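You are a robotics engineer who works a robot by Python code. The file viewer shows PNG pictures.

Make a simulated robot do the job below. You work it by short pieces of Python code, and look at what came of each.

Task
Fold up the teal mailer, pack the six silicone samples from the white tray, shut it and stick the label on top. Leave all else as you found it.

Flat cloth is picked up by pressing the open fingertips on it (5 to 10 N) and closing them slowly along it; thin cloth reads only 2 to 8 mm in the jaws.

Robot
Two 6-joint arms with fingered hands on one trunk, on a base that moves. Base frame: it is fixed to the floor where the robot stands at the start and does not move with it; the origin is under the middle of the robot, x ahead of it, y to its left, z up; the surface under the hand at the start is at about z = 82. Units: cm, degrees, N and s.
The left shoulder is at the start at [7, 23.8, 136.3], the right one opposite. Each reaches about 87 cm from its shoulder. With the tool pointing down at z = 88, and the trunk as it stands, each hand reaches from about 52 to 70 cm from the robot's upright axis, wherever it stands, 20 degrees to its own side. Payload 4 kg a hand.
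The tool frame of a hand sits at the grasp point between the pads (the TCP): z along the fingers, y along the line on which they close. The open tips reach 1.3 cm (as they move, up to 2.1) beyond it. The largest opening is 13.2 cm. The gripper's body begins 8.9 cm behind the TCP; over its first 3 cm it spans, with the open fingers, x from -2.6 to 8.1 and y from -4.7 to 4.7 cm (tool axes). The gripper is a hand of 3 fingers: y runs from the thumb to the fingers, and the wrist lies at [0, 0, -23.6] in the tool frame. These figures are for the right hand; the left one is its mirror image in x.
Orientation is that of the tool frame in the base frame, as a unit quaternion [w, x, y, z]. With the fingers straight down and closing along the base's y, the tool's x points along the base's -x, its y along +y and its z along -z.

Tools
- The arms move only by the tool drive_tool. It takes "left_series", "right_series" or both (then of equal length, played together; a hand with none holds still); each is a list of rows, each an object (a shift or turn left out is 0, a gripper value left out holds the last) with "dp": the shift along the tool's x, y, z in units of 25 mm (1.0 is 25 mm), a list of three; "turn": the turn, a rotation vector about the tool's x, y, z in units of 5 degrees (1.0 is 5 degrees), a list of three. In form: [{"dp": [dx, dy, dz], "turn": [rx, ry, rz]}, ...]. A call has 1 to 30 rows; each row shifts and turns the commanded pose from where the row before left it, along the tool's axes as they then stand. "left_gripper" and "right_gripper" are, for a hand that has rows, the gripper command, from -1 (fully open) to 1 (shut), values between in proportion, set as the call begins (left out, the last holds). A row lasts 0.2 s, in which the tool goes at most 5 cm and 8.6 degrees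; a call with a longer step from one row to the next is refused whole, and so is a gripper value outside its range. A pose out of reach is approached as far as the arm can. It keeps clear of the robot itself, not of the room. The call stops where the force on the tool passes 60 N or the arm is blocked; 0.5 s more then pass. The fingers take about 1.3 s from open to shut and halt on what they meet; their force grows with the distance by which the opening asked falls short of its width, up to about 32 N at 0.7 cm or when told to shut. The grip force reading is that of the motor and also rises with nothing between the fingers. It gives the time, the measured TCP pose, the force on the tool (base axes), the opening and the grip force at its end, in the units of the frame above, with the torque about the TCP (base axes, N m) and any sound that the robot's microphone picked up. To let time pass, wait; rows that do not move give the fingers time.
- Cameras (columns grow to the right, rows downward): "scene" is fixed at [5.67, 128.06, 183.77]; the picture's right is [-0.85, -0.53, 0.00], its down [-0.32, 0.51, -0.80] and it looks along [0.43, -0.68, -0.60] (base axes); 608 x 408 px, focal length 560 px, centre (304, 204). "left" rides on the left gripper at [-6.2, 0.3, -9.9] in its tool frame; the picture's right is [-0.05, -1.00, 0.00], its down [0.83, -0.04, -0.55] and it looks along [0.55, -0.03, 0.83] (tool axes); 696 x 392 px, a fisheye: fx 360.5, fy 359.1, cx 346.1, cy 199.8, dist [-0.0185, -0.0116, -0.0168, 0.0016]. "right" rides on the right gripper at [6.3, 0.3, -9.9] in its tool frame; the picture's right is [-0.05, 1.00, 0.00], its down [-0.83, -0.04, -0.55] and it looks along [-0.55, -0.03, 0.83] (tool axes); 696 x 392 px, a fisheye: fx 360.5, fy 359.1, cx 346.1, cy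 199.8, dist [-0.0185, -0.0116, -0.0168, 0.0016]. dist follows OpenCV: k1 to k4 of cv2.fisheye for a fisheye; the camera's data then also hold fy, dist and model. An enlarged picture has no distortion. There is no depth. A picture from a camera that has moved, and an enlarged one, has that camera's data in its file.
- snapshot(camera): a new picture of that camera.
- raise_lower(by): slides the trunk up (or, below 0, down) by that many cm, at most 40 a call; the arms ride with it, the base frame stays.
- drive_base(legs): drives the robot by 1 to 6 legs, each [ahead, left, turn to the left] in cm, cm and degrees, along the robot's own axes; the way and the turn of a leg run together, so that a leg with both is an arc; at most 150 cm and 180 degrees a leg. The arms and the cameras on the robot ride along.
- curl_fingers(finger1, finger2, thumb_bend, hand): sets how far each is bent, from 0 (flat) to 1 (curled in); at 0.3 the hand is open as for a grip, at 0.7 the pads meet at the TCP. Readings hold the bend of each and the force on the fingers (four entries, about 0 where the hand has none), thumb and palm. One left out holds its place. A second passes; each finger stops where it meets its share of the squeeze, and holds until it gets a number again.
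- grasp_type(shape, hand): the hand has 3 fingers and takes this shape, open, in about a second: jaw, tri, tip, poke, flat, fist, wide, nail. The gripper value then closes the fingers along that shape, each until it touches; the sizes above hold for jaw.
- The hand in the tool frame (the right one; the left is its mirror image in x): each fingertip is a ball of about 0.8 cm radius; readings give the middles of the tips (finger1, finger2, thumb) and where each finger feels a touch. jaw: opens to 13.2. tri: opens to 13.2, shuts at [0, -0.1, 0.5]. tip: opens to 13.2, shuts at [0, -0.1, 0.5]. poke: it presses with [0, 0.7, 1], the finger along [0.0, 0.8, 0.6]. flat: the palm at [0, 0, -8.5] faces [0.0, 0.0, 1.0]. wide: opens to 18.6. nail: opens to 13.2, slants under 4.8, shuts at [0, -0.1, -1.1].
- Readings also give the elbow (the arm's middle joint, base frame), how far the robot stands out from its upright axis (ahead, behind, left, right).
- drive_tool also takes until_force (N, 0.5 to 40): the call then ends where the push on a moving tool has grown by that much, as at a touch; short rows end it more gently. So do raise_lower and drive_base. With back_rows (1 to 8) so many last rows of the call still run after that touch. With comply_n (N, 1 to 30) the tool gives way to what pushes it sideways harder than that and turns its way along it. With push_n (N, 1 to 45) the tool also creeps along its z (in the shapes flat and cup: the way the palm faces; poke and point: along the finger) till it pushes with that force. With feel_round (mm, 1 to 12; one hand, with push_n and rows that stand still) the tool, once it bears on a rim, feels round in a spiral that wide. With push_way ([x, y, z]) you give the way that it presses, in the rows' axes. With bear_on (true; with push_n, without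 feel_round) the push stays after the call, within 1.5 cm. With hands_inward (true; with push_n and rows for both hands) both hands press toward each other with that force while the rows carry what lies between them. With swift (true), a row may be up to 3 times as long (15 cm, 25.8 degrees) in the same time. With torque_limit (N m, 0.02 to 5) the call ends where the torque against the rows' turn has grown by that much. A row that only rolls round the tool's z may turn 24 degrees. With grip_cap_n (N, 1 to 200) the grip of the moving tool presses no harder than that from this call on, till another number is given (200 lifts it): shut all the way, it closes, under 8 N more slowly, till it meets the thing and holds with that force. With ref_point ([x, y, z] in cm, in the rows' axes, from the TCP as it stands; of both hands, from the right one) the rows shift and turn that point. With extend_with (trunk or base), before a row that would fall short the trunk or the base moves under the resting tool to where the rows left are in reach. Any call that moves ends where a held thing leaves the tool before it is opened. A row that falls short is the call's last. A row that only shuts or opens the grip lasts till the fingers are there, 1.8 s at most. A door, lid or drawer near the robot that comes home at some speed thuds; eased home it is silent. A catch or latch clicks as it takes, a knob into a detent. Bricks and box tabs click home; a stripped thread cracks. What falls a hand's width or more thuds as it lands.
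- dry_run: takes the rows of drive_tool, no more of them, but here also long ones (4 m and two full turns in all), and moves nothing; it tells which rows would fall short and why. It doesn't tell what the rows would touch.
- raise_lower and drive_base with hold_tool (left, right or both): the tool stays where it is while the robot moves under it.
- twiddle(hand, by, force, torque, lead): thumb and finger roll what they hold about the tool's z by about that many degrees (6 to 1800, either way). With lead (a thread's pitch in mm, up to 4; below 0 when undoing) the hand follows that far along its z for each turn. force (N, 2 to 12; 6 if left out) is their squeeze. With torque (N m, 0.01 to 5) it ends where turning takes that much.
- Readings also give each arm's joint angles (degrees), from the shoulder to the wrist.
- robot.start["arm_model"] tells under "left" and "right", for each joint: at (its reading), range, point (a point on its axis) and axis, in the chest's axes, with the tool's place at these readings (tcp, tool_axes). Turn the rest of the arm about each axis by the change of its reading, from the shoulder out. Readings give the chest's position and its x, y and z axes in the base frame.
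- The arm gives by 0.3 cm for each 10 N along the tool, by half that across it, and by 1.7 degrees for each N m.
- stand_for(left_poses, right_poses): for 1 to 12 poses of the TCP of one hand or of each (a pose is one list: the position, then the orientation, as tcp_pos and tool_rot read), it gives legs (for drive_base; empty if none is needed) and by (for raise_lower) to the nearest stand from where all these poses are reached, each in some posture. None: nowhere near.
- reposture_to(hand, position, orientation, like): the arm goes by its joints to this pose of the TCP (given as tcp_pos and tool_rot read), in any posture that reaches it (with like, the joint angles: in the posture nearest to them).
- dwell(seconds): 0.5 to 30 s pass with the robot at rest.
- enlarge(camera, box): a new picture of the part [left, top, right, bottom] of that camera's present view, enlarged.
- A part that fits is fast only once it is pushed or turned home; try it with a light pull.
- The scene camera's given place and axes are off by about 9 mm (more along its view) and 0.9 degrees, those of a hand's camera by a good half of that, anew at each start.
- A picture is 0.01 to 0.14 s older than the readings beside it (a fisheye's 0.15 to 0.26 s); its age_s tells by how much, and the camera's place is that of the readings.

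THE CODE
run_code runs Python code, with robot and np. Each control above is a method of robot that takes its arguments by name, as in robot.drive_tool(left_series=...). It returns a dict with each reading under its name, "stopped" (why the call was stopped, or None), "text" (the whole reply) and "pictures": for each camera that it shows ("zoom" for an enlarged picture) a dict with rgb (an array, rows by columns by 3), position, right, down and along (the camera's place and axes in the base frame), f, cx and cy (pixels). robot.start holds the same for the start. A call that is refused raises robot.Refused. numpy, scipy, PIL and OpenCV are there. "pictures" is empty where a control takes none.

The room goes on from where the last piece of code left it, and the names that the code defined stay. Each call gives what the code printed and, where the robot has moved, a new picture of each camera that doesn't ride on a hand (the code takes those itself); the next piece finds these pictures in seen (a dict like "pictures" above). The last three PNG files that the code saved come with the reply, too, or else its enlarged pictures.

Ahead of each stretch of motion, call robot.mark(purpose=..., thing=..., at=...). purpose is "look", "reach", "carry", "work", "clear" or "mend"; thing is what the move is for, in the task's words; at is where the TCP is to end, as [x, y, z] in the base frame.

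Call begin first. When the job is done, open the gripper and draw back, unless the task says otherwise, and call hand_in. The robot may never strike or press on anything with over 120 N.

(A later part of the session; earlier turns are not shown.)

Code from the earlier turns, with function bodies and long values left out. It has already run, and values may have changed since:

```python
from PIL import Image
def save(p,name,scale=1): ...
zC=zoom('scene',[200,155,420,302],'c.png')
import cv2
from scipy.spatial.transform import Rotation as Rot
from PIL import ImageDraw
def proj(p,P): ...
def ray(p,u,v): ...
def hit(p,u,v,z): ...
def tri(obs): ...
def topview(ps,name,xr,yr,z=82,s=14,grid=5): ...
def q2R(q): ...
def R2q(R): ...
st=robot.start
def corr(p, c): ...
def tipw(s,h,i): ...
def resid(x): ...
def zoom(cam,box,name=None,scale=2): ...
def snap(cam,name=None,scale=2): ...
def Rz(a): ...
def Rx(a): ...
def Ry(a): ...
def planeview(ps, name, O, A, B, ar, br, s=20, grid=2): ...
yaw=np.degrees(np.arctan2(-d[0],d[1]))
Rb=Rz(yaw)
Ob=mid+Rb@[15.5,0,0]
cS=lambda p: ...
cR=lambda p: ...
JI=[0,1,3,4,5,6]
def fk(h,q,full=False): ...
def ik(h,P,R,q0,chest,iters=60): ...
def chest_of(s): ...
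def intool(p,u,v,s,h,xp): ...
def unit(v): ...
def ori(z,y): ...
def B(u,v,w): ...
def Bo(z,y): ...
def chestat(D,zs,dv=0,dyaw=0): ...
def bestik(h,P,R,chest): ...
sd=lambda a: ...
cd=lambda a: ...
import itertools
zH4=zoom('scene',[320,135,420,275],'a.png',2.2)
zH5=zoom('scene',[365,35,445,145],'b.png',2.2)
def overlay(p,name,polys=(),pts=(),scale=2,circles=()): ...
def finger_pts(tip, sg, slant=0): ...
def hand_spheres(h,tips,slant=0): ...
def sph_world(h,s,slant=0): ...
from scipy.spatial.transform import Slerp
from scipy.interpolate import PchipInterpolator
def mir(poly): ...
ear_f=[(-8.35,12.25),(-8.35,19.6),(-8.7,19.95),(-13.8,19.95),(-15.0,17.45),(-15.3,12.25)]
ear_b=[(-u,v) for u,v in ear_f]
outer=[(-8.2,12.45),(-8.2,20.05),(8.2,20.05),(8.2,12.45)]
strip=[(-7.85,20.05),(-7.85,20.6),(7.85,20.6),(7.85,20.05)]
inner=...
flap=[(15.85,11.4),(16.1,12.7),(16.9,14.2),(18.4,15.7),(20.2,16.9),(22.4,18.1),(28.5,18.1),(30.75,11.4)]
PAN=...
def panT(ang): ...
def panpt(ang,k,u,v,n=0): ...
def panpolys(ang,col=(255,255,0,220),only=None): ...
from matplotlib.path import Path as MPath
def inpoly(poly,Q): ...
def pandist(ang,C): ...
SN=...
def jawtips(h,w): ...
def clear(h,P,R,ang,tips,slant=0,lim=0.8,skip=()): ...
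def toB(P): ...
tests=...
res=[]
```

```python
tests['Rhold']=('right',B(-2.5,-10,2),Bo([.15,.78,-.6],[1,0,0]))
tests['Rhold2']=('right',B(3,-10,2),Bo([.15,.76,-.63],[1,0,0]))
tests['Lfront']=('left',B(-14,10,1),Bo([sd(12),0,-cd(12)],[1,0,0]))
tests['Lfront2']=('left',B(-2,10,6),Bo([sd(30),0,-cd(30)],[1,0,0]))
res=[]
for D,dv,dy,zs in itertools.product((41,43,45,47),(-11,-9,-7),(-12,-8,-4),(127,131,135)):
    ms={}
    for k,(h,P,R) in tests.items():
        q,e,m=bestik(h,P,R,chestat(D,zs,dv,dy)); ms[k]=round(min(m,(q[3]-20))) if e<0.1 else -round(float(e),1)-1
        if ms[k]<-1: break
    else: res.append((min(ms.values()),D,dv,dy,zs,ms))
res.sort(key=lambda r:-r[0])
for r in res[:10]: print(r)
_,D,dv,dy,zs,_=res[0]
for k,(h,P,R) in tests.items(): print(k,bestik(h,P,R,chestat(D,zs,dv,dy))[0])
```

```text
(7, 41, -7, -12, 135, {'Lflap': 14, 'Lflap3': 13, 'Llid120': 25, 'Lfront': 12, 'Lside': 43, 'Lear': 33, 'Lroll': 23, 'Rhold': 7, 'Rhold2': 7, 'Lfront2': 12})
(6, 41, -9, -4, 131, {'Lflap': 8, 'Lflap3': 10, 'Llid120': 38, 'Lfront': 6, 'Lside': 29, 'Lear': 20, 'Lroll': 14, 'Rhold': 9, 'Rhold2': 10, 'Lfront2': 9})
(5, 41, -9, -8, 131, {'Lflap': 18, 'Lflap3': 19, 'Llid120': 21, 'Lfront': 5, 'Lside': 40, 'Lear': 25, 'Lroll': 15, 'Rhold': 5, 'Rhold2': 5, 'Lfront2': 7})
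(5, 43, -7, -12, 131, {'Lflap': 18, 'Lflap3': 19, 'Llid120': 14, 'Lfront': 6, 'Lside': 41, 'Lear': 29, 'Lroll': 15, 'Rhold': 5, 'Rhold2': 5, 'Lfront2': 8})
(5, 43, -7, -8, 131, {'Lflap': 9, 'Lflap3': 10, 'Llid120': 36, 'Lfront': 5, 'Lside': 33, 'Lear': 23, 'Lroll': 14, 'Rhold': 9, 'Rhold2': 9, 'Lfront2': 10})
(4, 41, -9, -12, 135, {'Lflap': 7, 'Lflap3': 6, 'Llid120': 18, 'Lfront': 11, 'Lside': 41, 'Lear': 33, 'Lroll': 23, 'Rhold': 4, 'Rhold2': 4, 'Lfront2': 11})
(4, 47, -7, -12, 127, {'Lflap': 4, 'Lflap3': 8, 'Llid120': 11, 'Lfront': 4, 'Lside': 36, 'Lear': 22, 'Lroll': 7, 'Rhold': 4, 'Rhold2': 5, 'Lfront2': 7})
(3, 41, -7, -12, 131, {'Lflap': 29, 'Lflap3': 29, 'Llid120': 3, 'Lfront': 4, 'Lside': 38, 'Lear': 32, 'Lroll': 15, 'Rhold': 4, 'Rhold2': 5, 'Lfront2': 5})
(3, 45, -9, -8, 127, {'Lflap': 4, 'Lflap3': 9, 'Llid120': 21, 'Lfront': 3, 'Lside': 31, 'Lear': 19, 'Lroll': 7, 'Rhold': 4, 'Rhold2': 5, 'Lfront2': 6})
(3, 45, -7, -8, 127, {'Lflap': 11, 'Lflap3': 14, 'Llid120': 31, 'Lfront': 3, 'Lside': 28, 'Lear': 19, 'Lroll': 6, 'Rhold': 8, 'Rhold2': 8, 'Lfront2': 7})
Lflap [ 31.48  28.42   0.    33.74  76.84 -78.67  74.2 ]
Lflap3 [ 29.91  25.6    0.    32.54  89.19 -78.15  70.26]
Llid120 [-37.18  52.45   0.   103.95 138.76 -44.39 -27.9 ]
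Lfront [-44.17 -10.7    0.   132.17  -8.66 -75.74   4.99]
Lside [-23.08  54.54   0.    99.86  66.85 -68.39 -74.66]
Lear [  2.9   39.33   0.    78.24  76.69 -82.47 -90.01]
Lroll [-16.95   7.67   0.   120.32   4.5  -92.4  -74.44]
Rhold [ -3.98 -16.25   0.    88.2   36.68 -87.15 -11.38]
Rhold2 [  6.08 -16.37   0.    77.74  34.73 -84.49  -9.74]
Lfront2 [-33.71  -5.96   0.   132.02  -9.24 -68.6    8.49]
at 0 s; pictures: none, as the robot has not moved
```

```python
t2={'Lfront':('left',B(-14,8,1),Bo([sd(12),0,-cd(12)],[1,0,0])),
'Lfront2':('left',B(-2,8,6),Bo([sd(30),0,-cd(30)],[1,0,0])),
'Rhold2':('right',B(3,-9,2),Bo([.2,.72,-.66],[1,0,0]))}
res=[]
for D,dv,dy,zs in itertools.product((46,49,52,55),(-13,-11,-9,-7),(-9,-6,-3,0,3),(136,)):
    ms={}
    for k,(h,P,R) in t2.items():
        q,e,m=bestik(h,P,R,chestat(D,zs,dv,dy)); ms[k]=round(min(m,(q[3]-20))) if e<0.1 else -round(float(e),1)-1
        if ms[k]<-1: break
    else: res.append((min(ms.values()),D,dv,dy,zs,ms))
res.sort(key=lambda r:-r[0])
for r in res[:14]: print(r)
_,D,dv,dy,zs,_=res[0]
for k,(h,P,R) in t2.items():
    q=bestik(h,P,R,chestat(D,zs,dv,dy))[0]; print(k,q,fk(h,q,True)[2][3])
```

```text
(13, 55, -13, 3, 136, {'Lfront': 13, 'Lfront2': 14, 'Rhold2': 14})
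(12, 52, -13, 3, 136, {'Lfront': 12, 'Lfront2': 13, 'Rhold2': 13})
(12, 55, -13, 0, 136, {'Lfront': 17, 'Lfront2': 18, 'Rhold2': 12})
(12, 55, -11, 0, 136, {'Lfront': 12, 'Lfront2': 14, 'Rhold2': 14})
(12, 55, -9, -3, 136, {'Lfront': 12, 'Lfront2': 13, 'Rhold2': 13})
(11, 46, -13, 3, 136, {'Lfront': 11, 'Lfront2': 11, 'Rhold2': 11})
(11, 49, -13, 3, 136, {'Lfront': 11, 'Lfront2': 12, 'Rhold2': 12})
(11, 52, -13, 0, 136, {'Lfront': 16, 'Lfront2': 17, 'Rhold2': 11})
(11, 52, -11, 0, 136, {'Lfront': 11, 'Lfront2': 12, 'Rhold2': 13})
(11, 55, -11, -3, 136, {'Lfront': 16, 'Lfront2': 18, 'Rhold2': 11})
(11, 55, -9, -6, 136, {'Lfront': 16, 'Lfront2': 18, 'Rhold2': 11})
(11, 55, -7, -6, 136, {'Lfront': 11, 'Lfront2': 13, 'Rhold2': 12})
(10, 49, -11, 0, 136, {'Lfront': 10, 'Lfront2': 11, 'Rhold2': 12})
(10, 52, -11, -3, 136, {'Lfront': 15, 'Lfront2': 17, 'Rhold2': 10})
Lfront [ -7.54 -10.04   0.   106.06  -8.81 -86.51  -5.73] [  5.51  18.07 -31.61]
Lfront2 [  1.99  -9.48   0.   100.32  -7.17 -72.44  -4.83] [ 10.78  18.38 -31.4 ]
Rhold2 [ 23.77  -8.8    0.    55.2   40.81 -65.41  -2.56] [ 22.18 -18.98 -27.69]
at 0 s; pictures: none, as the robot has not moved
```

```python
cur=dict(robot.start); cmd={h:(np.array(cur[h+'_tcp_pos']),q2R(cur[h+'_tool_rot'])) for h in ('left','right')}
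def meas(h): return (np.array(cur[h+'_tcp_pos']),q2R(cur[h+'_tool_rot']))
def upd(r,sync=()):
    for k,v in r.items():
        if k!='pictures': cur[k]=v
    for h in sync: cmd[h]=meas(h)
    return r
def angd(R1,R2): return np.degrees(Rot.from_matrix(R1.T@R2).magnitude())
def mkpath(start,keys,v=3.5,w=7.0,n=None,ease=True,lin=False):
    Ps=np.array([start[0]]+[k[0] for k in keys],float); Rs=[start[1]]+[k[1] for k in keys]
    seg=np.array([max(np.linalg.norm(Ps[i+1]-Ps[i])/v,angd(Rs[i],Rs[i+1])/w,1e-3) for i in range(len(keys))])
    s=np.r_[0,np.cumsum(seg)]
    if n is None: n=int(np.ceil(s[-1]+(1.5 if ease else 0)))
    n=max(n,1)
    if ease and n>2:
        wts=np.ones(n); wts[0]=0.45; wts[-1]=0.35
        if n>5: wts[1]=0.85; wts[-2]=0.75
    else: wts=np.ones(n)
    t=np.clip(np.cumsum(wts)/wts.sum()*s[-1],0,s[-1])
    if lin or len(keys)==1: P=np.stack([np.interp(t,s,Ps[:,i]) for i in range(3)],1)
    else: P=PchipInterpolator(s,Ps)(t)
    Rr=Slerp(s,Rot.from_matrix(np.array(Rs)))(t).as_matrix()
    return list(zip(P,Rr))
def torows(start,poses):
    P,R=start; rows=[]
    for P2,R2 in poses:
        dp=R.T@(P2-P); tv=np.degrees(Rot.from_matrix(R.T@R2).as_rotvec())
        rows.append({'dp':[round(float(x)/2.5,5) for x in dp],'turn':[round(float(x)/5,5) for x in tv]}); P,R=P2,R2
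    return rows
def chk(h,poses,ang=None,tips=None,slant=0,lim=0.8,skip=(),every=1,chest=None,q0=None,verbose=True):
    q=np.array(cur[h+'_joint angles'] if q0 is None else q0); ch=chest or chest_of(cur); worst=999; P0,R0=cmd[h]
    for i,(P,R) in enumerate(poses):
        q2,e,m=ik(h,P,R,q,ch); jump=np.abs(q2-q).max(); q=q2; worst=min(worst,m)
        a=ang[i] if isinstance(ang,list) else ang
        c=clear(h,P,R,a,tips if tips is not None else cur[h+'_fingertips'],slant,lim,skip) if a is not None else {}
        if (verbose and (i%every==0 or i==len(poses)-1)) or e>0.1: print(h[0],i,toB(P).round(1),'q',q[JI].round(0),'IKFAIL %.1f'%e if e>0.1 else '', 'jump %.0f'%jump if jump>20 else '',c)
    print(h,'min margin',round(worst,1)); return q
def brief(r):
    keep=[l for l in r['text'].split('\n') if not any(l.startswith(k) for k in ('chest axes','stands out','left_elbow','right_elbow','left_shape','right_shape'))]
    print('\n'.join(keep))
def status(hs=('left','right')):
    print('t',cur['time'],'stopped:',cur['stopped'])
    for h in hs:
        P,R=meas(h); print(h,'B',toB(P),'err',Rb.T@(P-cmd[h][0]),round(angd(R,cmd[h][1]),2),'F',Rb.T@np.array(cur[h+'_wrist_force']),'w',cur[h+'_gripper_width'],'ff',cur[h+'_finger forces'],'q',np.array(cur[h+'_joint angles'])[JI])
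    ex=[l for l in cur['text'].split('\n') if l and not any(l.startswith(k) for k in ('time','left_tcp','left_tool','left_wrist_force:','left_torque','left_gr','left_sh','left_bend','left_finger','left_joint','left_elbow','right_tcp','right_tool','right_wrist_force:','right_torque','right_gr','right_sh','right_bend','right_finger','right_joint','right_elbow','trunk tr','robot x','stands out','chest'))]
    if ex: print('   |',' | '.join(ex))
def go(L=None,R=None,lg=None,rg=None,quiet=False,**kw):
    S={'left':L,'right':R}; n=max(len(p) for p in S.values() if p is not None)
    for h in S:
        if S[h] is not None: S[h]=list(S[h])+[S[h][-1]]*(n-len(S[h]))
    for a in range(0,n,30):
        args=dict(kw)
        for h,g in (('left',lg),('right',rg)):
            if S[h] is not None:
                args[h+'_series']=torows(cmd[h],S[h][a:a+30])
                if g is not None and a==0: args[h+'_gripper']=float(g)
        r=upd(robot.drive_tool(**args))
        for h in S:
            if S[h] is not None: cmd[h]=S[h][a:a+30][-1]
        if r['stopped']: break
    hs=[h for h in S if S[h] is not None]
    if not quiet: status(hs)
    if r['stopped'] or 'push_n' in kw or 'comply_n' in kw:
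        for h in hs: cmd[h]=meas(h)
    return r
def mark(purpose,thing,P): robot.mark(purpose=purpose,thing=thing,at=[round(float(x),1) for x in P])
def drive_to(xy,heading,**kw):
    x,y,hd=cur['robot x, y, heading']; d=np.array([xy[0]-x,xy[1]-y]); th=heading-hd
    # a leg's way and turn run together as an arc
    t=np.radians(th); dl=Rz(-hd)[:2,:2]@d
    if abs(t)>1e-4: dl=np.linalg.solve(np.array([[np.sin(t),-(1-np.cos(t))],[1-np.cos(t),np.sin(t)]])/t,dl)
    r=upd(robot.drive_base(legs=[[float(dl[0]),float(dl[1]),float(th)]],**kw),sync=('left','right'))
    print('leg',dl,th,'->',cur['robot x, y, heading'],cur['stopped']); return r
mark('reach','front wall of the teal mailer',B(-15,8,4))
r=upd(robot.grasp_type(shape='nail',hand='left')); print(cur['left_fingertips'],cur['left_bend'],cur['left_gripper_width'])
r=drive_to(B(-53,-10,0),yaw-3); brief(r)
```

```text
[[-1.14, 7.38, 0.46], [1.17, 7.38, 0.53], [0.03, -7.4, 0.41]] [0.3, 0.3, 0.3] 13.17
leg [11.57 11.46] -6.228954487025041 -> [12.5, 10.95, -6.1] None
time: 2.9
left_tcp_pos: [64.87, 40.8, 95.52]
left_tool_rot: [0.0, 0.055, 0.998, -0.001]
left_wrist_force: [0.2, 0.0, -0.5]
left_torque: [-0.01, 0.02, 0.01]
left_gripper_width: 13.17
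left_grasp_force: 0.0
left_bend: [0.3, 0.3, 0.3]
left_finger forces: [0.0, 0.1, 0.0, 0.1, 0.0, 0.0]
left_fingertips: [[-1.14, 7.38, 0.46], [1.17, 7.38, 0.53], [0.03, -7.4, 0.41]]
left_joint angles: [17.9, 22.0, 0.0, 97.2, 23.1, -114.4, 93.0]
right_tcp_pos: [73.05, -1.48, 101.29]
right_tool_rot: [-0.001, 0.056, 0.998, -0.002]
right_wrist_force: [-0.3, 0.5, 0.5]
right_torque: [0.02, -0.01, 0.0]
right_gripper_width: 13.19
right_grasp_force: 0.0
right_bend: [0.3, 0.3, 0.3]
right_finger forces: [0.0, 0.0, 0.0, 0.0, 0.0, 0.0]
right_fingertips: [[1.16, 7.39, 0.46], [-1.23, 7.35, 0.5], [0.04, -7.52, 0.42]]
right_joint angles: [47.9, -20.6, 0.0, 58.6, -14.5, -107.6, -78.8]
the right upper arm leant on something, up to 23 N
trunk travel left (down, up): [-80.8, 13.2]
robot x, y, heading: [12.5, 10.95, -6.1]
chest position: [12.64, 11.0, 136.28]
at 3 s; pictures: scene
```

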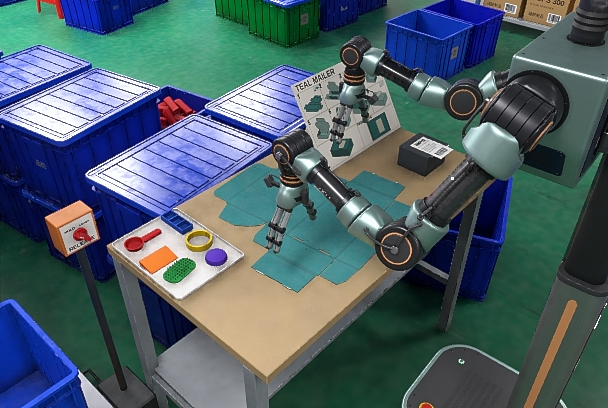

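```python
z1=zoom('scene',[420,0,608,200],'a.png')
z2=zoom('left',[400,200,696,392],'b.png',1.6)
p=snap('left','c.png')
```

```text
at 3 s; pictures: a.png, b.png, c.png
```

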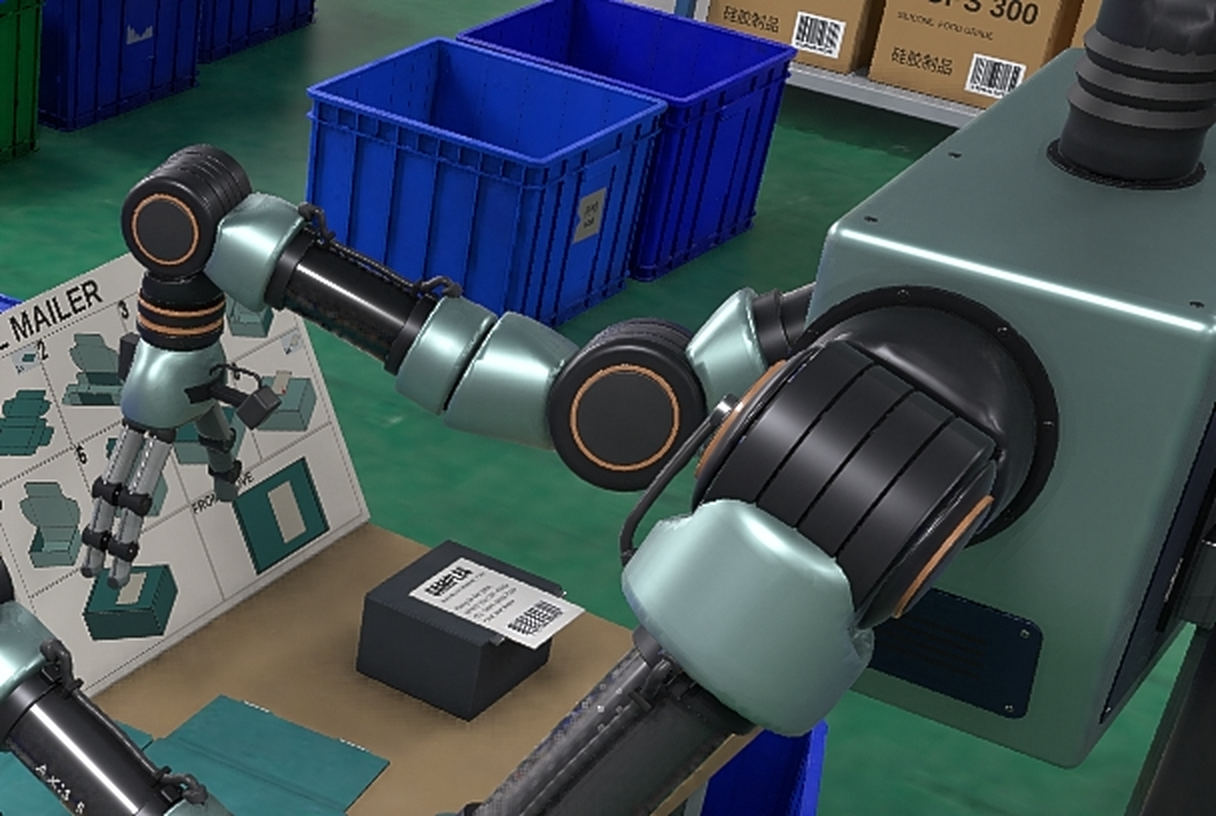

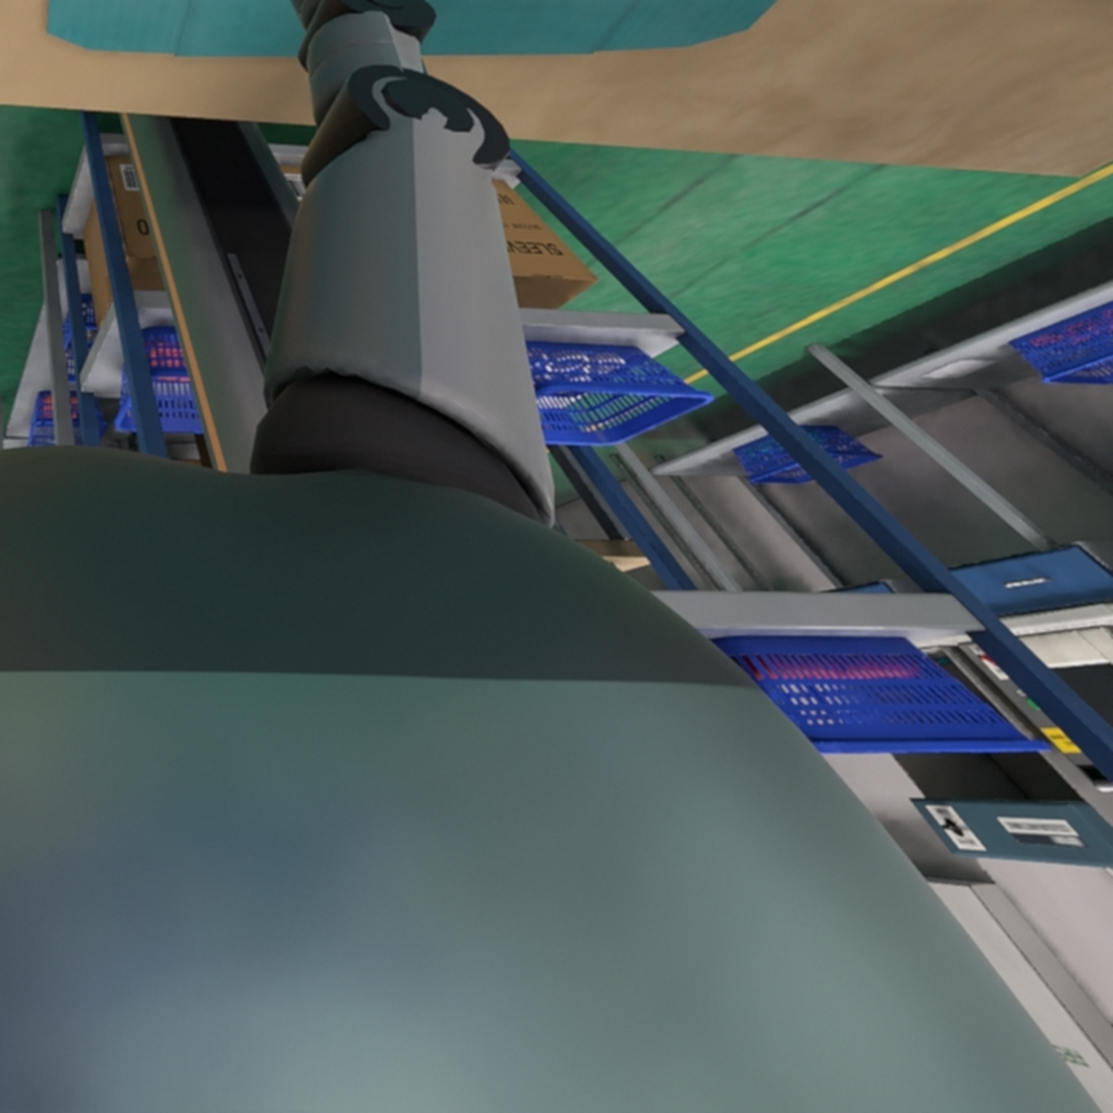

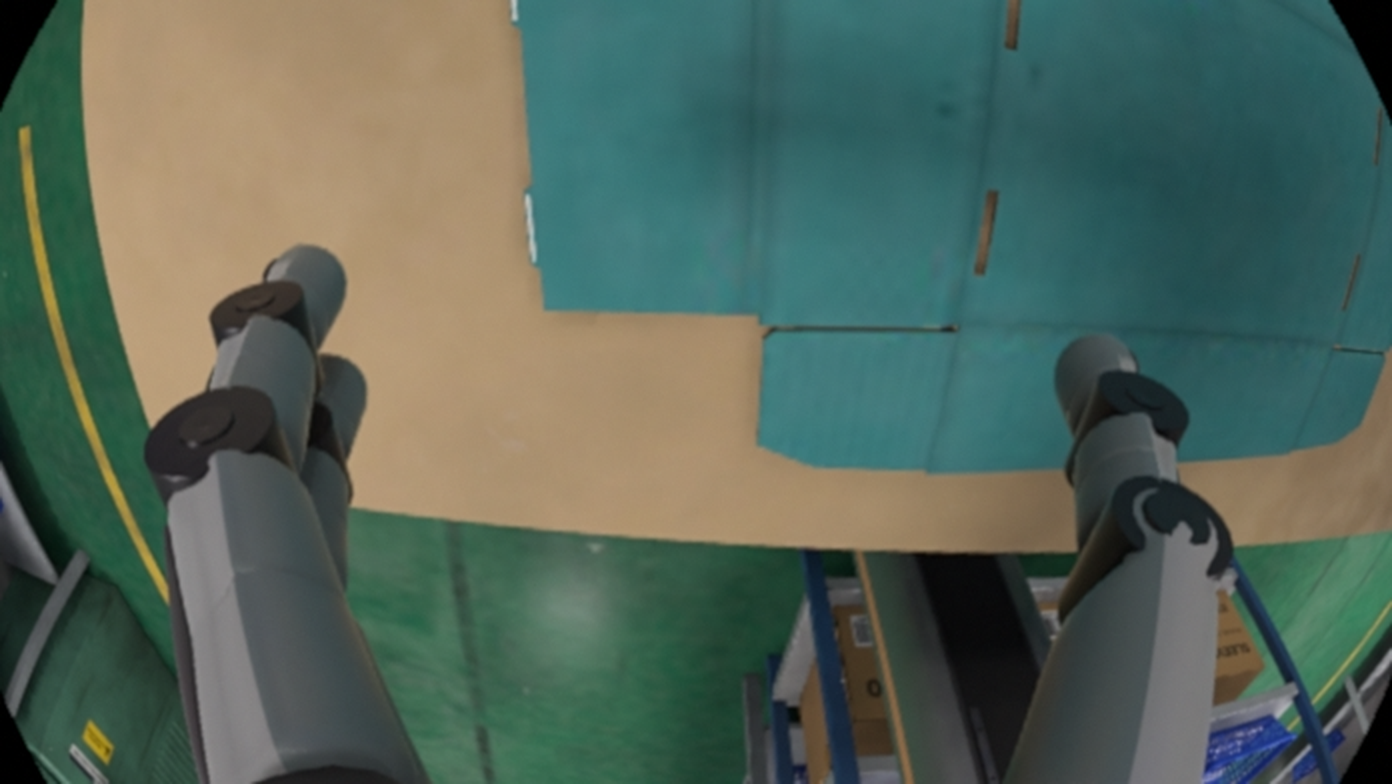

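```python
cp,cRm=chest_of(cur)
for yy in (14,15,16):
  for uv in [(835,228),(1212,325),(1075,765),(925,420)]:
    o=cRm.T@(z1['position']-cp); d=cRm.T@ray(z1,uv[0]/2,uv[1]/2); print(yy,o+d*(yy-o[1])/d[1],end=' ')
  print()
zK=zoom('scene',[355,100,400,150],'a.png')
zK2=zoom('right',[60,120,420,392],'b.png',1.8)
```

```text
14 [13.32 14.    6.64] 14 [-2.88 14.    6.77] 14 [ -3.72  14.   -15.23] 14 [ 7.22 14.   -0.9 ] 
15 [13.   15.    7.04] 15 [-3.04 15.    7.17] 15 [ -3.88  15.   -14.61] 15 [ 6.96 15.   -0.42] 
16 [12.68 16.    7.44] 16 [-3.21 16.    7.57] 16 [ -4.03  16.   -13.99] 16 [ 6.7  16.    0.05]
at 3 s; pictures: a.png, b.png
```

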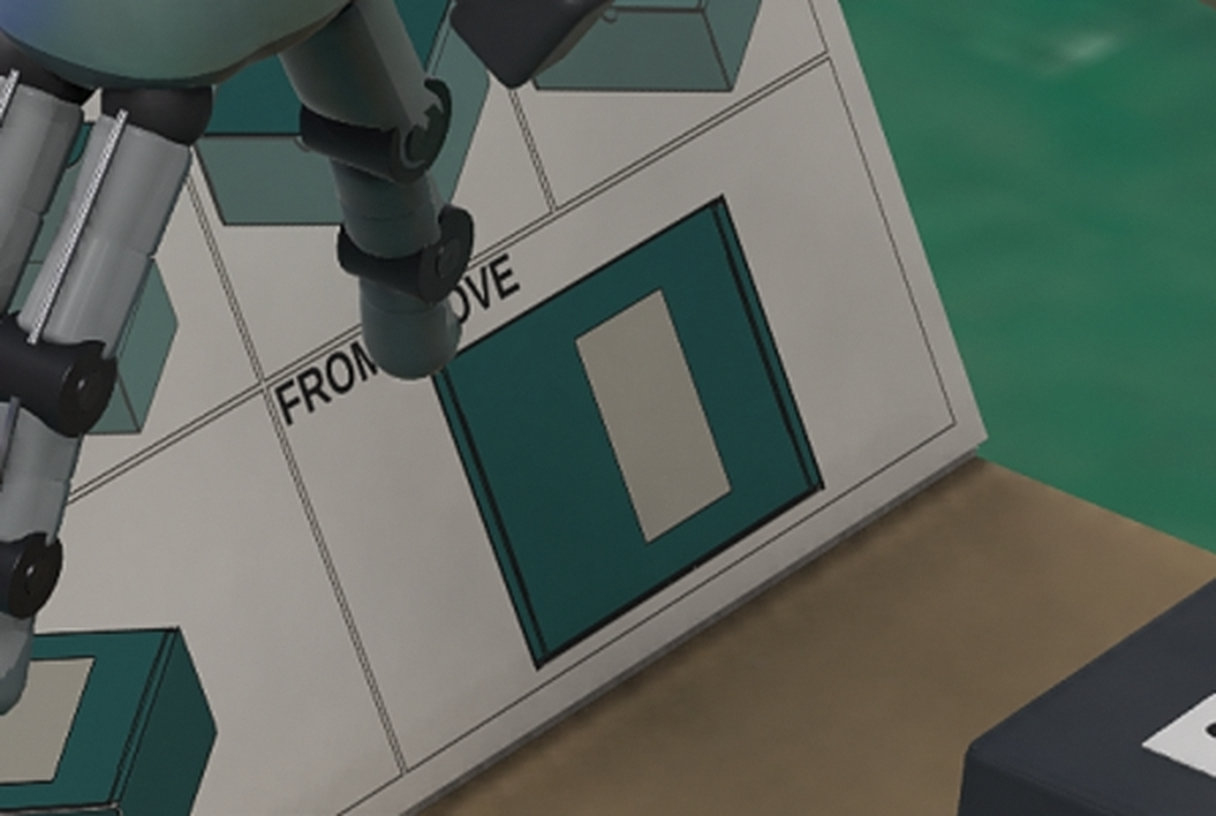

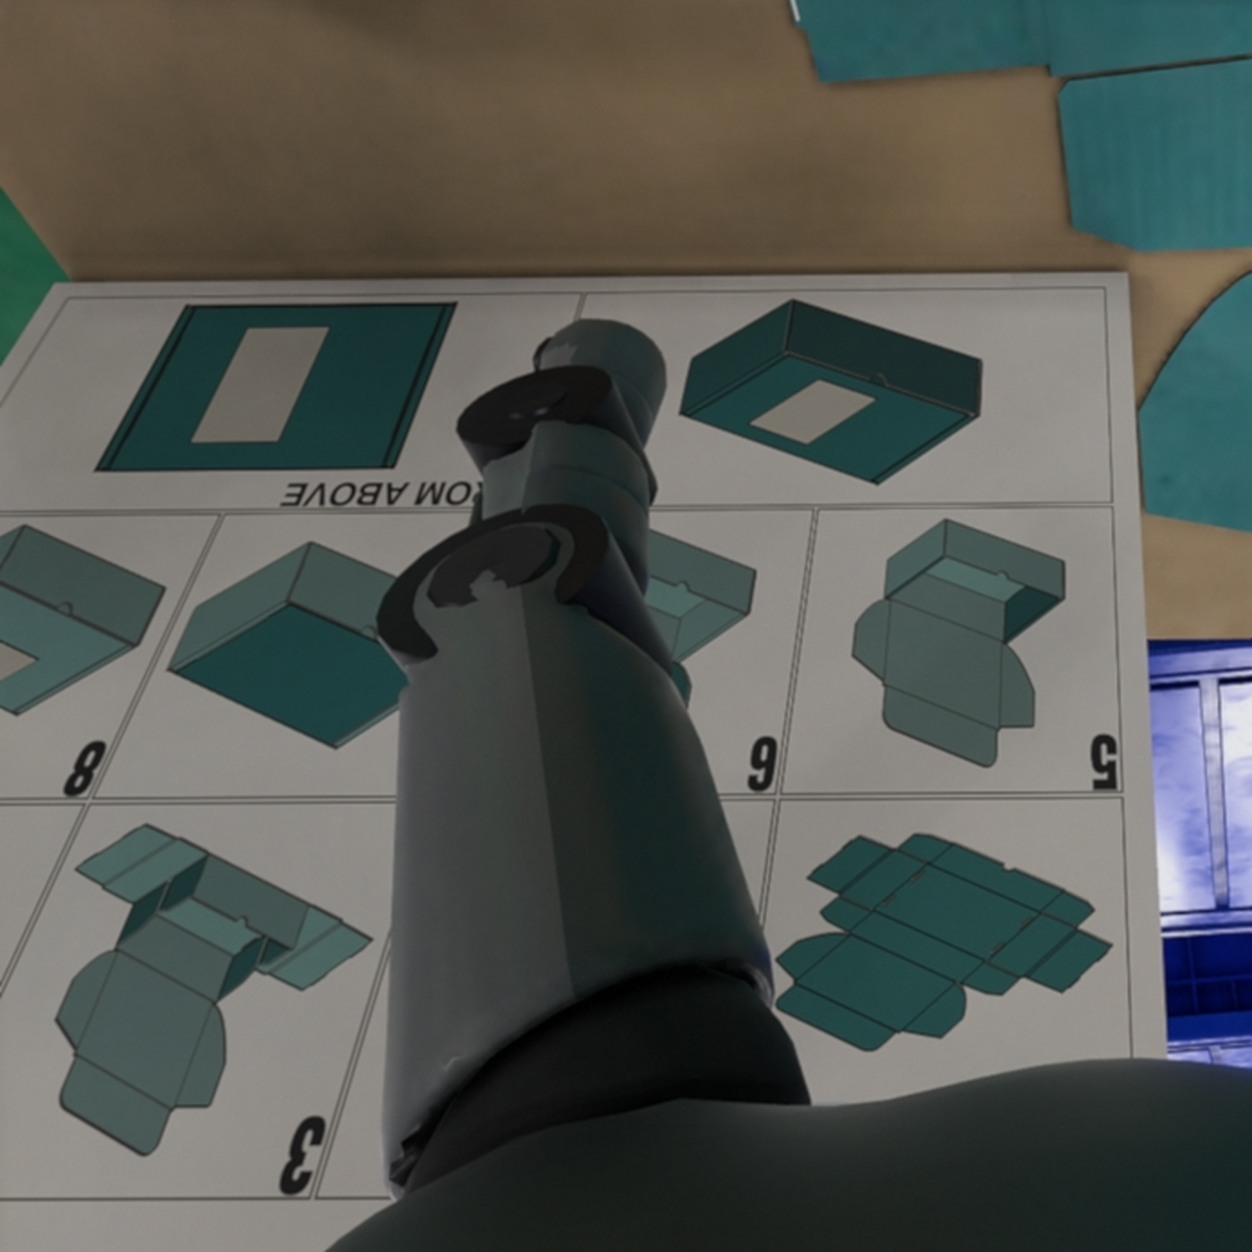

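```python
Hc=cv2.getPerspectiveTransform(np.float32([(456,302),(188,305),(96,471),(395,467)]),np.float32([(-8.2,12.55),(-8.2,-12.55),(8.2,-12.55),(8.2,12.55)]))
print('label on card',cv2.perspectiveTransform(np.float32([[(329,327),(247,328),(192,442),(279,442)]]),Hc))
def lowest(h,R,tips,slant=0):
    S=hand_spheres(h,tips,slant); z=(S[:,:3]@R.T)[:,2]-S[:,3]; return z.min(),SN[z.argmin()]
RhR=Bo([.2,.74,-.64],[1,0,0]); lo=lowest('right',RhR,jawtips('right',1)); print(lo)
PhR=B(3,-9.5,0.2-lo[0]+1.2)
pR=mkpath(cmd['right'],[(PhR+[0,0,4],RhR),(PhR,RhR)])
RnL=Bo([sd(14),0,-cd(14)],[1,0,0])
PnL=B(-14.5,9.5,3.0)
pL=mkpath(cmd['left'],[(PnL+[0,0,3],RnL),(PnL,RnL)])
n=max(len(pL),len(pR)); pR=mkpath(cmd['right'],[(PhR+[0,0,4],RhR),(PhR,RhR)],n=n); pL=mkpath(cmd['left'],[(PnL+[0,0,3],RnL),(PnL,RnL)],n=n)
chk('right',pR,{},jawtips('right',1),every=2); chk('left',pL,{},jawtips('left',3.5),every=2)
d=robot.dry_run(left_series=torows(cmd['left'],pL),right_series=torows(cmd['right'],pR)); print(d['text'])
```

```text
label on card [[[-5.62  1.63]
  [-5.62 -5.92]
  [ 5.68 -5.69]
  [ 5.78  1.78]]]
(np.float64(-1.8577666348740172), 'f2tip')
r 0 [  8.1 -18.8  19.3] q [  49.  -20.   56.  -12. -107.  -75.]   {}
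r 2 [  6.9 -16.7  19. ] q [  48.  -20.   57.   -5. -108.  -63.]   {}
r 4 [  5.8 -14.7  18.3] q [  46.  -19.   58.    2. -108.  -51.]   {}
r 6 [  4.9 -13.   17.2] q [  43.  -18.   61.   10. -106.  -39.]   {}
r 8 [  4.2 -11.6  15.6] q [  38.  -17.   64.   17. -103.  -28.]   {}
r 10 [  3.6 -10.6  13.7] q [ 33. -16.  67.  23. -97. -18.]   {}
r 12 [ 3.2 -9.9 11.4] q [ 28. -14.  69.  29. -90.  -9.]   {}
r 14 [ 3.  -9.5  8.6] q [ 23. -13.  68.  35. -81.  -3.]   {}
r 16 [ 3.  -9.5  4.6] q [ 22. -11.  62.  39. -72.  -3.]   {}
r 17 [ 3.  -9.5  3.3] q [ 22. -11.  58.  40. -70.  -5.]   {}
right min margin 2.6
l 0 [-2.8 21.7 13.5] q [  17.   21.   99.   22. -114.   91.]   {}
l 1 [-4.  20.4 13.5] q [  14.   19.  103.   20. -115.   87.] IKFAIL 0.2  {}
l 2 [-5.4 18.9 13.4] q [  11.   17.  107.   17. -115.   82.] IKFAIL 0.6  {}
l 3 [-6.7 17.6 13.2] q [   9.   14.  111.   14. -115.   76.] IKFAIL 0.8  {}
l 4 [-7.9 16.3 13. ] q [   6.   11.  114.   10. -115.   70.] IKFAIL 0.8  {}
l 5 [-9.1 15.2 12.7] q [   4.    8.  117.    6. -115.   63.] IKFAIL 0.6  {}
l 6 [-10.1  14.1  12.4] q [   1.    5.  119.    3. -115.   56.]   {}
l 8 [-11.8  12.3  11.5] q [  -4.   -1.  123.   -4. -112.   41.]   {}
l 10 [-13.1  11.   10.3] q [  -8.   -5.  125.   -8. -107.   27.]   {}
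l 12 [-14.   10.    8.8] q [ -13.   -8.  125.  -10. -101.   15.]   {}
l 14 [-14.4   9.6   7.1] q [-16.  -8. 124.  -9. -95.   4.]   {}
l 16 [-14.5   9.5   4.2] q [-17.  -7. 120.  -7. -89.  -0.]   {}
l 17 [-14.5   9.5   3. ] q [-18.  -6. 118.  -6. -87.   0.]   {}
left min margin 0.0
left hand would fall short: row 3, 5 (row 3: joint 5 at its end (1 is at the shoulder); short by 2.1 cm and 6.0 degrees; another posture of the arm reaches the last pose; with extend_with the robot looks for a place from which the rows are in reach)
right hand would fall short: row 14 (row 14: the arm would meet the robot's body; short by 1.3 cm and 7.0 degrees; another posture of the arm reaches the last pose; with extend_with the robot looks for a place from which the rows are in reach)
left fingertips at the last pose, as now bent (base frame): [[58.8, 26.9, 86.5], [59.0, 29.3, 86.5], [44.4, 28.9, 83.0]]
right fingertips at the last pose, as now bent (base frame): [[75.4, 8.1, 87.1], [75.3, 6.6, 85.2], [60.9, 10.3, 84.2]]
at 3 s; pictures: scene
```

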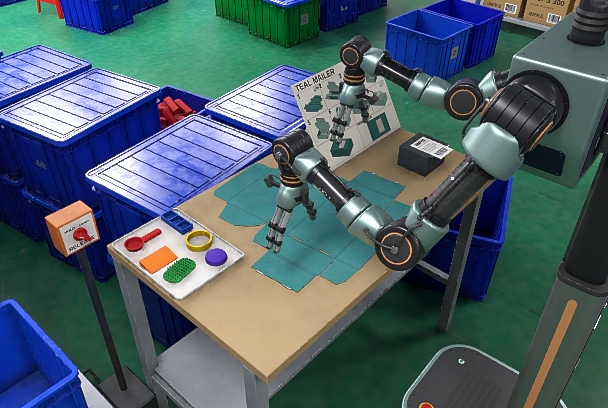

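```python
def fkw(h,q,ch):
    P,R=fk(h,q); U,_,Vt=np.linalg.svd(ch[1]@R); return ch[0]+ch[1]@P,U@Vt
def mkj(h,keys,v=3.8,w=7.6,n=None,start=None,q0=None,ch=None,lead1=False,seeds=None):
    ch=ch or chest_of(cur); start=start or cmd[h]
    q,e,m=ik(h,*start,cur[h+'_joint angles'] if q0 is None else q0,ch); Q=[q]
    for i,(P,R) in enumerate(keys):
        q,e,m=ik(h,P,R,q if not seeds or seeds[i] is None else seeds[i],ch,120); Q.append(q)
        if e>0.1: print('key',i,'IK fail',round(e,2),q[JI])
    Q=np.array(Q); K=[start]+list(keys)
    seg=[max(np.linalg.norm(a[0]-b[0])/v,angd(a[1],b[1])/w,1e-2) for a,b in zip(K[:-1],K[1:])]
    s=np.r_[0,np.cumsum(seg)]; t=np.linspace(0,s[-1],120); f=PchipInterpolator(s,Q); q=f(t)
    if lead1: q[:,1]=f(s[-1]*(1-(1-t/s[-1])**2))[:,1]
    D=[fkw(h,x,ch) for x in q]
    # blend out the small model residual so that ends match exactly
    e0=start[0]-D[0][0]; e1=keys[-1][0]-D[-1][0]; u=t/s[-1]
    D=[(P+e0*(1-a)+e1*a,R) for (P,R),a in zip(D,u)]; D[-1]=keys[-1]
    return mkpath(start,D[1:],v,w,n=n,lin=True)
def both(fL,fR):
    a,b=fL(None),fR(None); n=max(len(a),len(b)); return fL(n),fR(n)
def dry(L=None,R=None):
    args={}
    n=max(len(p) for p in (L,R) if p is not None); k=int(np.ceil(n/30))
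    for h,p in (('left',L),('right',R)):
        if p is not None:
            p=list(p)+[p[-1]]*(n-len(p)); args[h+'_series']=torows(cmd[h],p[::-1][::k][::-1])
    t=robot.dry_run(**args)['text']; print('\n'.join(l for l in t.split('\n') if 'fingertips' not in l))
RhR=Bo([.2,.77,-.6],[1,0,0]); lo=lowest('right',RhR,jawtips('right',1))
PhR=B(3,-10.3,0.2-lo[0]+1.0)
pL,pR=both(lambda n:mkj('left',[(PnL+[0,0,3],RnL),(PnL,RnL)],n=n),lambda n:mkj('right',[(PhR+[0,0,3],RhR),(PhR,RhR)],n=n,lead1=True))
chk('right',pR,{},jawtips('right',1),every=2); chk('left',pL,{},jawtips('left',3.5),every=2)
dry(pL,pR)
```

```text
r 0 [  7.8 -19.2  18.3] q [  48.  -20.   57.  -13. -107.  -75.]   {}
r 2 [  5.2 -18.6  14.5] q [  43.  -19.   58.   -8. -106.  -62.]   {}
r 4 [  2.3 -17.9  10.8] q [  38.  -18.   59.   -3. -106.  -49.]   {}
r 6 [ -0.4 -17.    7.5] q [  33.  -16.   61.    4. -104.  -35.]   {}
r 8 [ -2.7 -15.9   4.8] q [  29.  -14.   62.   11. -101.  -23.]   {}
r 10 [ -3.8 -14.5   3. ] q [ 24. -12.  63.  20. -96. -12.]   {}
r 12 [ -2.1 -12.7   3. ] q [ 22. -10.  64.  31. -87.  -5.]   {}
r 14 [  2.3 -11.2   5.3] q [ 21.  -9.  64.  42. -76.  -3.]   {}
r 16 [  3.  -10.3   3.1] q [ 23.  -9.  56.  46. -70.  -8.]   {}
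right min margin 2.8
l 0 [-2.3 21.8 13.3] q [  17.   21.   97.   22. -114.   90.]   {}
l 2 [-3.5 19.3 12.6] q [  14.   17.  102.   18. -114.   79.]   {}
l 4 [-5.1 16.8 11.9] q [  11.   13.  106.   14. -113.   67.]   {}
l 6 [-6.8 14.6 11.3] q [   7.    9.  111.   10. -113.   54.]   {}
l 8 [-8.8 12.6 10.6] q [   2.    5.  115.    5. -111.   41.]   {}
l 10 [-10.9  11.    9.8] q [  -3.    0.  119.    1. -109.   26.]   {}
l 12 [-13.1   9.8   8.6] q [  -8.   -4.  122.   -4. -105.   12.]   {}
l 14 [-14.6   9.5   6.1] q [-16.  -7. 123.  -7. -93.  -1.]   {}
l 16 [-14.5   9.5   3. ] q [-18.  -6. 118.  -6. -87.   0.]   {}
left min margin 1.2
every row is in reach
at 3 s; pictures: scene
```

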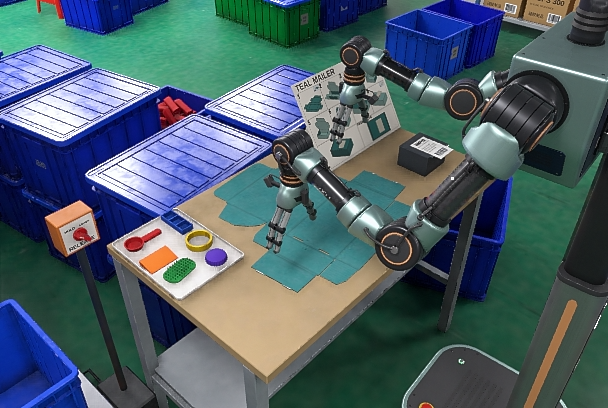

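```python
def slp(R1,R2,a): return Slerp([0,1],Rot.from_matrix([R1,R2]))([a]).as_matrix()[0]
R0_=cmd['right'][1]
kR=[(B(6,-20,15),slp(R0_,RhR,0.35)),(B(3.6,-14,8),slp(R0_,RhR,0.85)),(PhR,RhR)]
pL,pR=both(lambda n:mkj('left',[(PnL+[0,0,3],RnL),(PnL,RnL)],n=n),lambda n:mkpath(cmd['right'],kR,3.8,7.6,n=n))
chk('right',pR,{},jawtips('right',1),every=2)
t=robot.dry_run(left_series=torows(cmd['left'],pL),right_series=torows(cmd['right'],pR))['text']; print(t)
if t.startswith('every row'):
    mark('reach','front wall of the teal mailer (right hand holds the base)',PnL)
    r=go(pL,pR,lg=0.5,rg=0.85); print(cur['left_fingertips'],cur['left_bend'],cur['right_fingertips'],cur['chest position'])
    a=zoom('left',[246,110,446,310],'a.png',1.6)
    b=zoom('scene',[320,215,400,270],'b.png')
```

```text
r 0 [  8.2 -19.5  18.9] q [  49.  -20.   56.  -12. -107.  -76.]   {}
r 2 [  7.2 -19.9  17.4] q [  47.  -16.   56.   -2. -108.  -65.]   {}
r 4 [  6.3 -20.   15.7] q [  45.  -12.   57.    9. -107.  -53.]   {}
r 6 [  5.5 -19.7  13.9] q [  42.   -9.   58.   19. -104.  -42.]   {}
r 8 [  4.8 -18.4  12.3] q [  38.   -7.   60.   27. -100.  -31.]   {}
r 10 [  4.2 -16.3  10.4] q [ 33.  -7.  62.  34. -93. -20.]   {}
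r 12 [  3.6 -13.9   7.9] q [ 27.  -7.  62.  40. -85. -12.]   {}
r 14 [  3.1 -11.    4. ] q [ 23.  -9.  58.  45. -73.  -8.]   {}
r 15 [  3.  -10.3   3.1] q [ 23.  -9.  56.  46. -70.  -8.]   {}
right min margin 3.5
every row is in reach
left fingertips at the last pose, as now bent (base frame): [[58.8, 26.9, 86.5], [59.0, 29.2, 86.5], [44.4, 28.8, 83.0]]
right fingertips at the last pose, as now bent (base frame): [[75.3, 7.3, 86.9], [75.3, 5.8, 85.0], [60.8, 9.6, 84.1]]
t 7.3 stopped: None
left B [-14.66   9.43   3.29] err [-0.16 -0.07  0.29] 0.18 F [ 0.52 -0.27  0.4 ] w 3.33 ff [0.1, 0.0, 0.0, 0.1, 0.1, 0.0] q [-18.1  -6.8 119.5  -6.6 -87.   -0.4]
right B [  2.86 -10.41   3.39] err [-0.14 -0.11  0.3 ] 0.12 F [-0.28 -0.42 -0.1 ] w 1.09 ff [0.0, 0.1, 0.0, 0.1, 0.1, 0.1] q [ 22.1  -9.2  57.6  45.5 -71.   -7.3]
   | left joints allow a turn about the tool's z of: [170.0, -170.0] | right joints allow a turn about the tool's z of: [180.0, -160.0] | the right upper arm leant on something, up to 11 N
[[-1.21, 2.43, -1.07], [1.19, 2.43, -1.14], [0.02, -2.54, -1.18]] [0.65, 0.65, 0.49] [[1.22, 1.36, 0.53], [-1.19, 1.31, 0.45], [-0.08, -1.41, 0.34]] [12.23, 10.76, 136.14]
at 7 s; pictures: scene, a.png, b.png
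```

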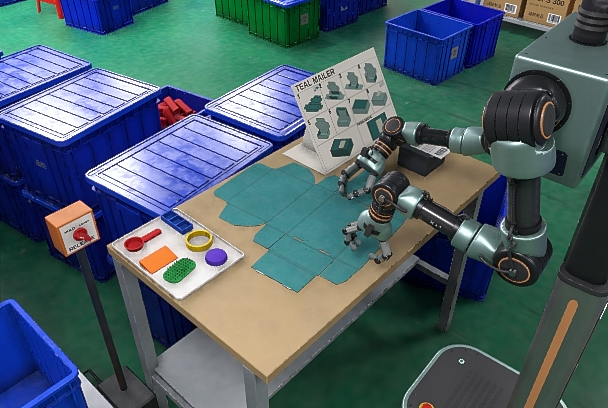

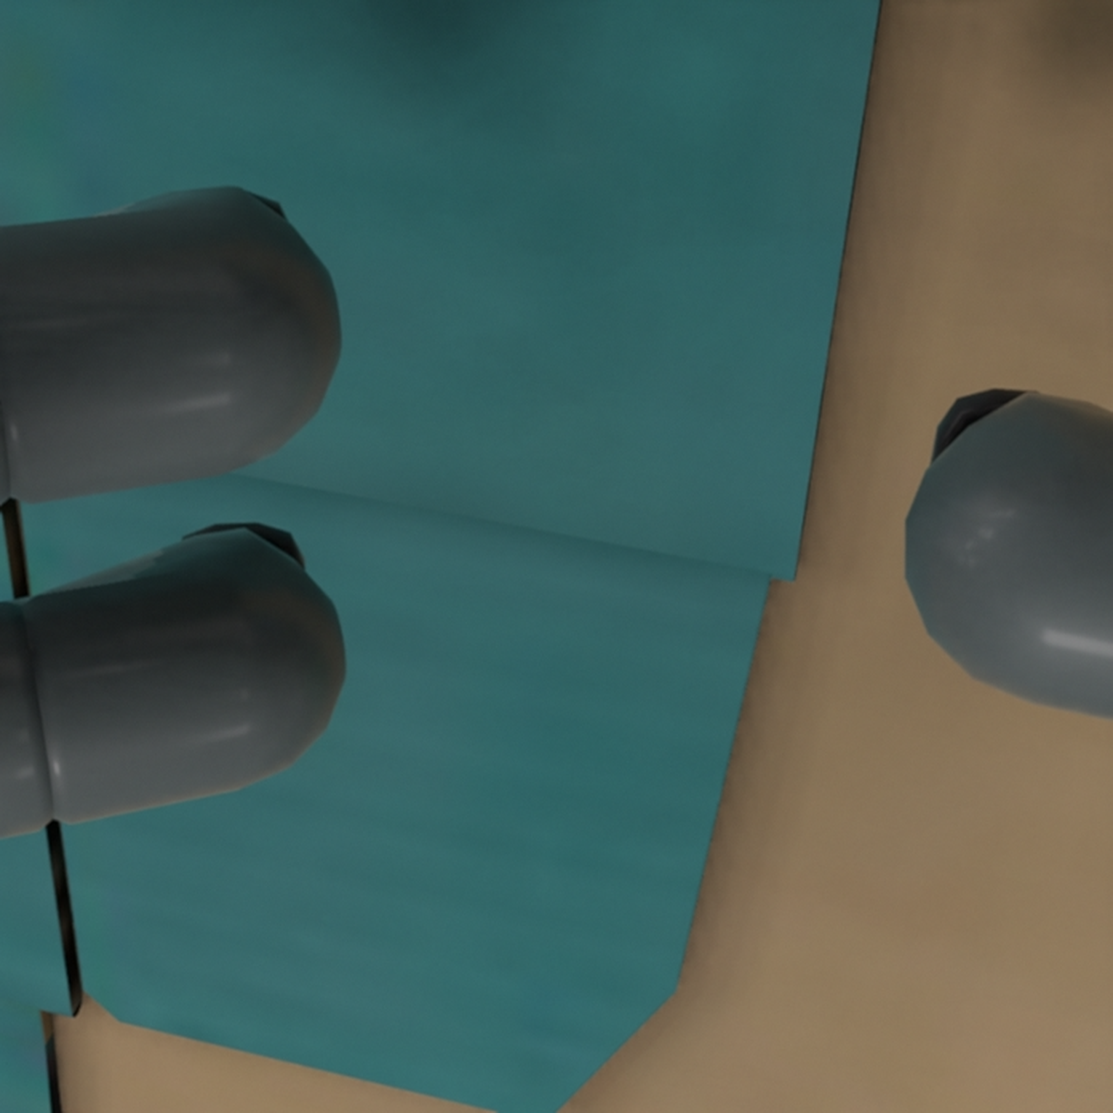

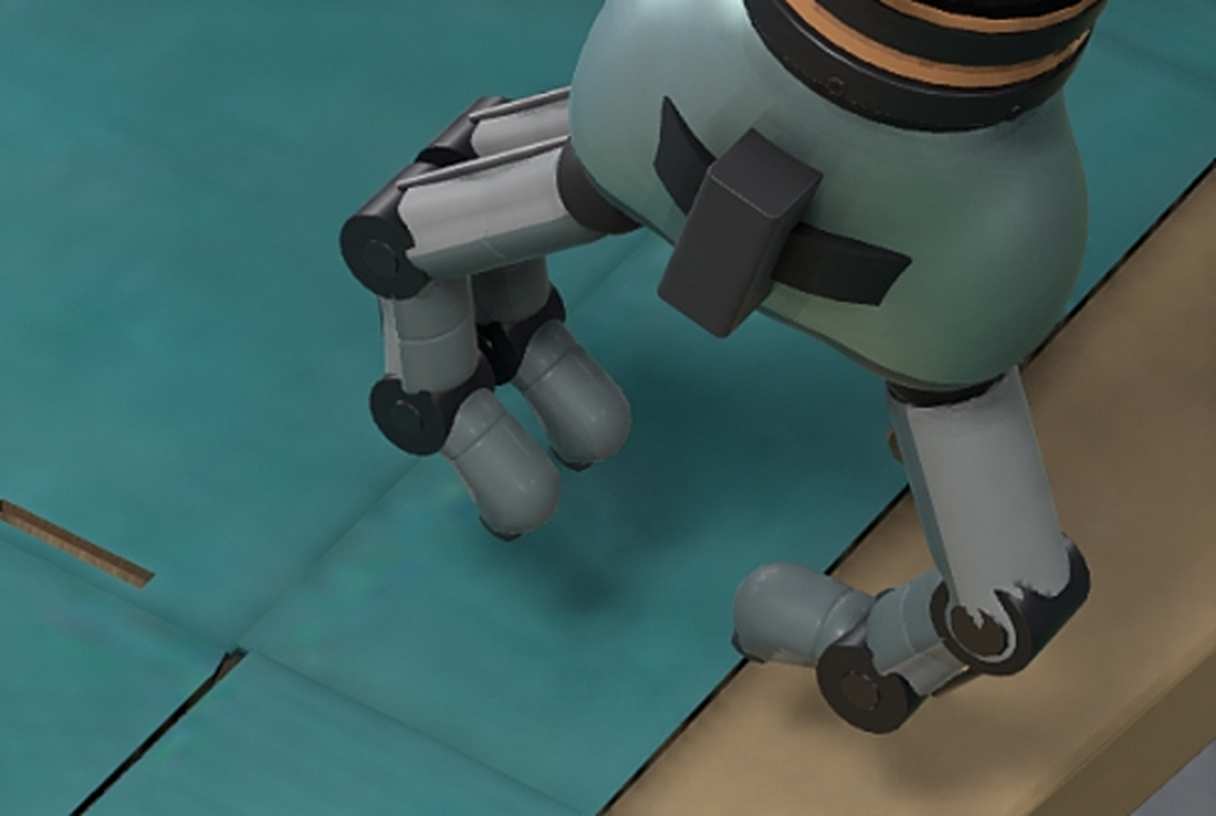

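```python
for nm,uv,xp in [('fPIP',(378,255),2.25),('fDIP',(405,413),2.25),('ftip',(515,490),1.19),('fnail',(507,541),1.19),('tPIP',(980,632),1.15),('tDIP',(860,690),1.15),('ttip',(780,608),0),('tnail',(735,645),0)]:
    print(nm,intool(b,uv[0]/2,uv[1]/2,cur,'left',xp))
for nm,uv,xp in [('ttip',(1068,555),0),('tnail',(955,405),0),('f1',(190,340),-1.2),('f1n',(275,200),-1.2),('f2',(205,665),1.2),('f2n',(290,535),1.2)]:
    print(nm,intool(a,uv[0]/1.6,uv[1]/1.6,cur,'left',xp))
print('corner',toB(hit(a,795/1.6,580/1.6,82.2)),toB(hit(a,880/1.6,2/1.6,82.2)))
a2=zoom('left',[380,130,560,310],'a.png',1.6)
```

```text
fPIP [ 2.25  6.01 -5.28]
fDIP [ 2.25  4.51 -2.38]
ftip [ 1.19  2.48 -1.21]
fnail [ 1.19  2.25 -0.  ]
tPIP [ 1.15 -5.87 -5.04]
tDIP [ 1.15 -4.48 -2.12]
ttip [ 0.   -2.35 -1.37]
tnail [ 0.   -1.91  0.09]
ttip [ 0.   -2.72 -1.  ]
tnail [ 0.   -2.35  0.67]
f1 [-1.2   2.32 -1.01]
f1n [-1.2   2.08  0.79]
f2 [ 1.2   2.4  -0.84]
f2n [1.2  2.04 0.59]
corner [-15.81  12.39   0.2 ] [-15.81   7.44   0.2 ]
at 7 s; pictures: a.png
```

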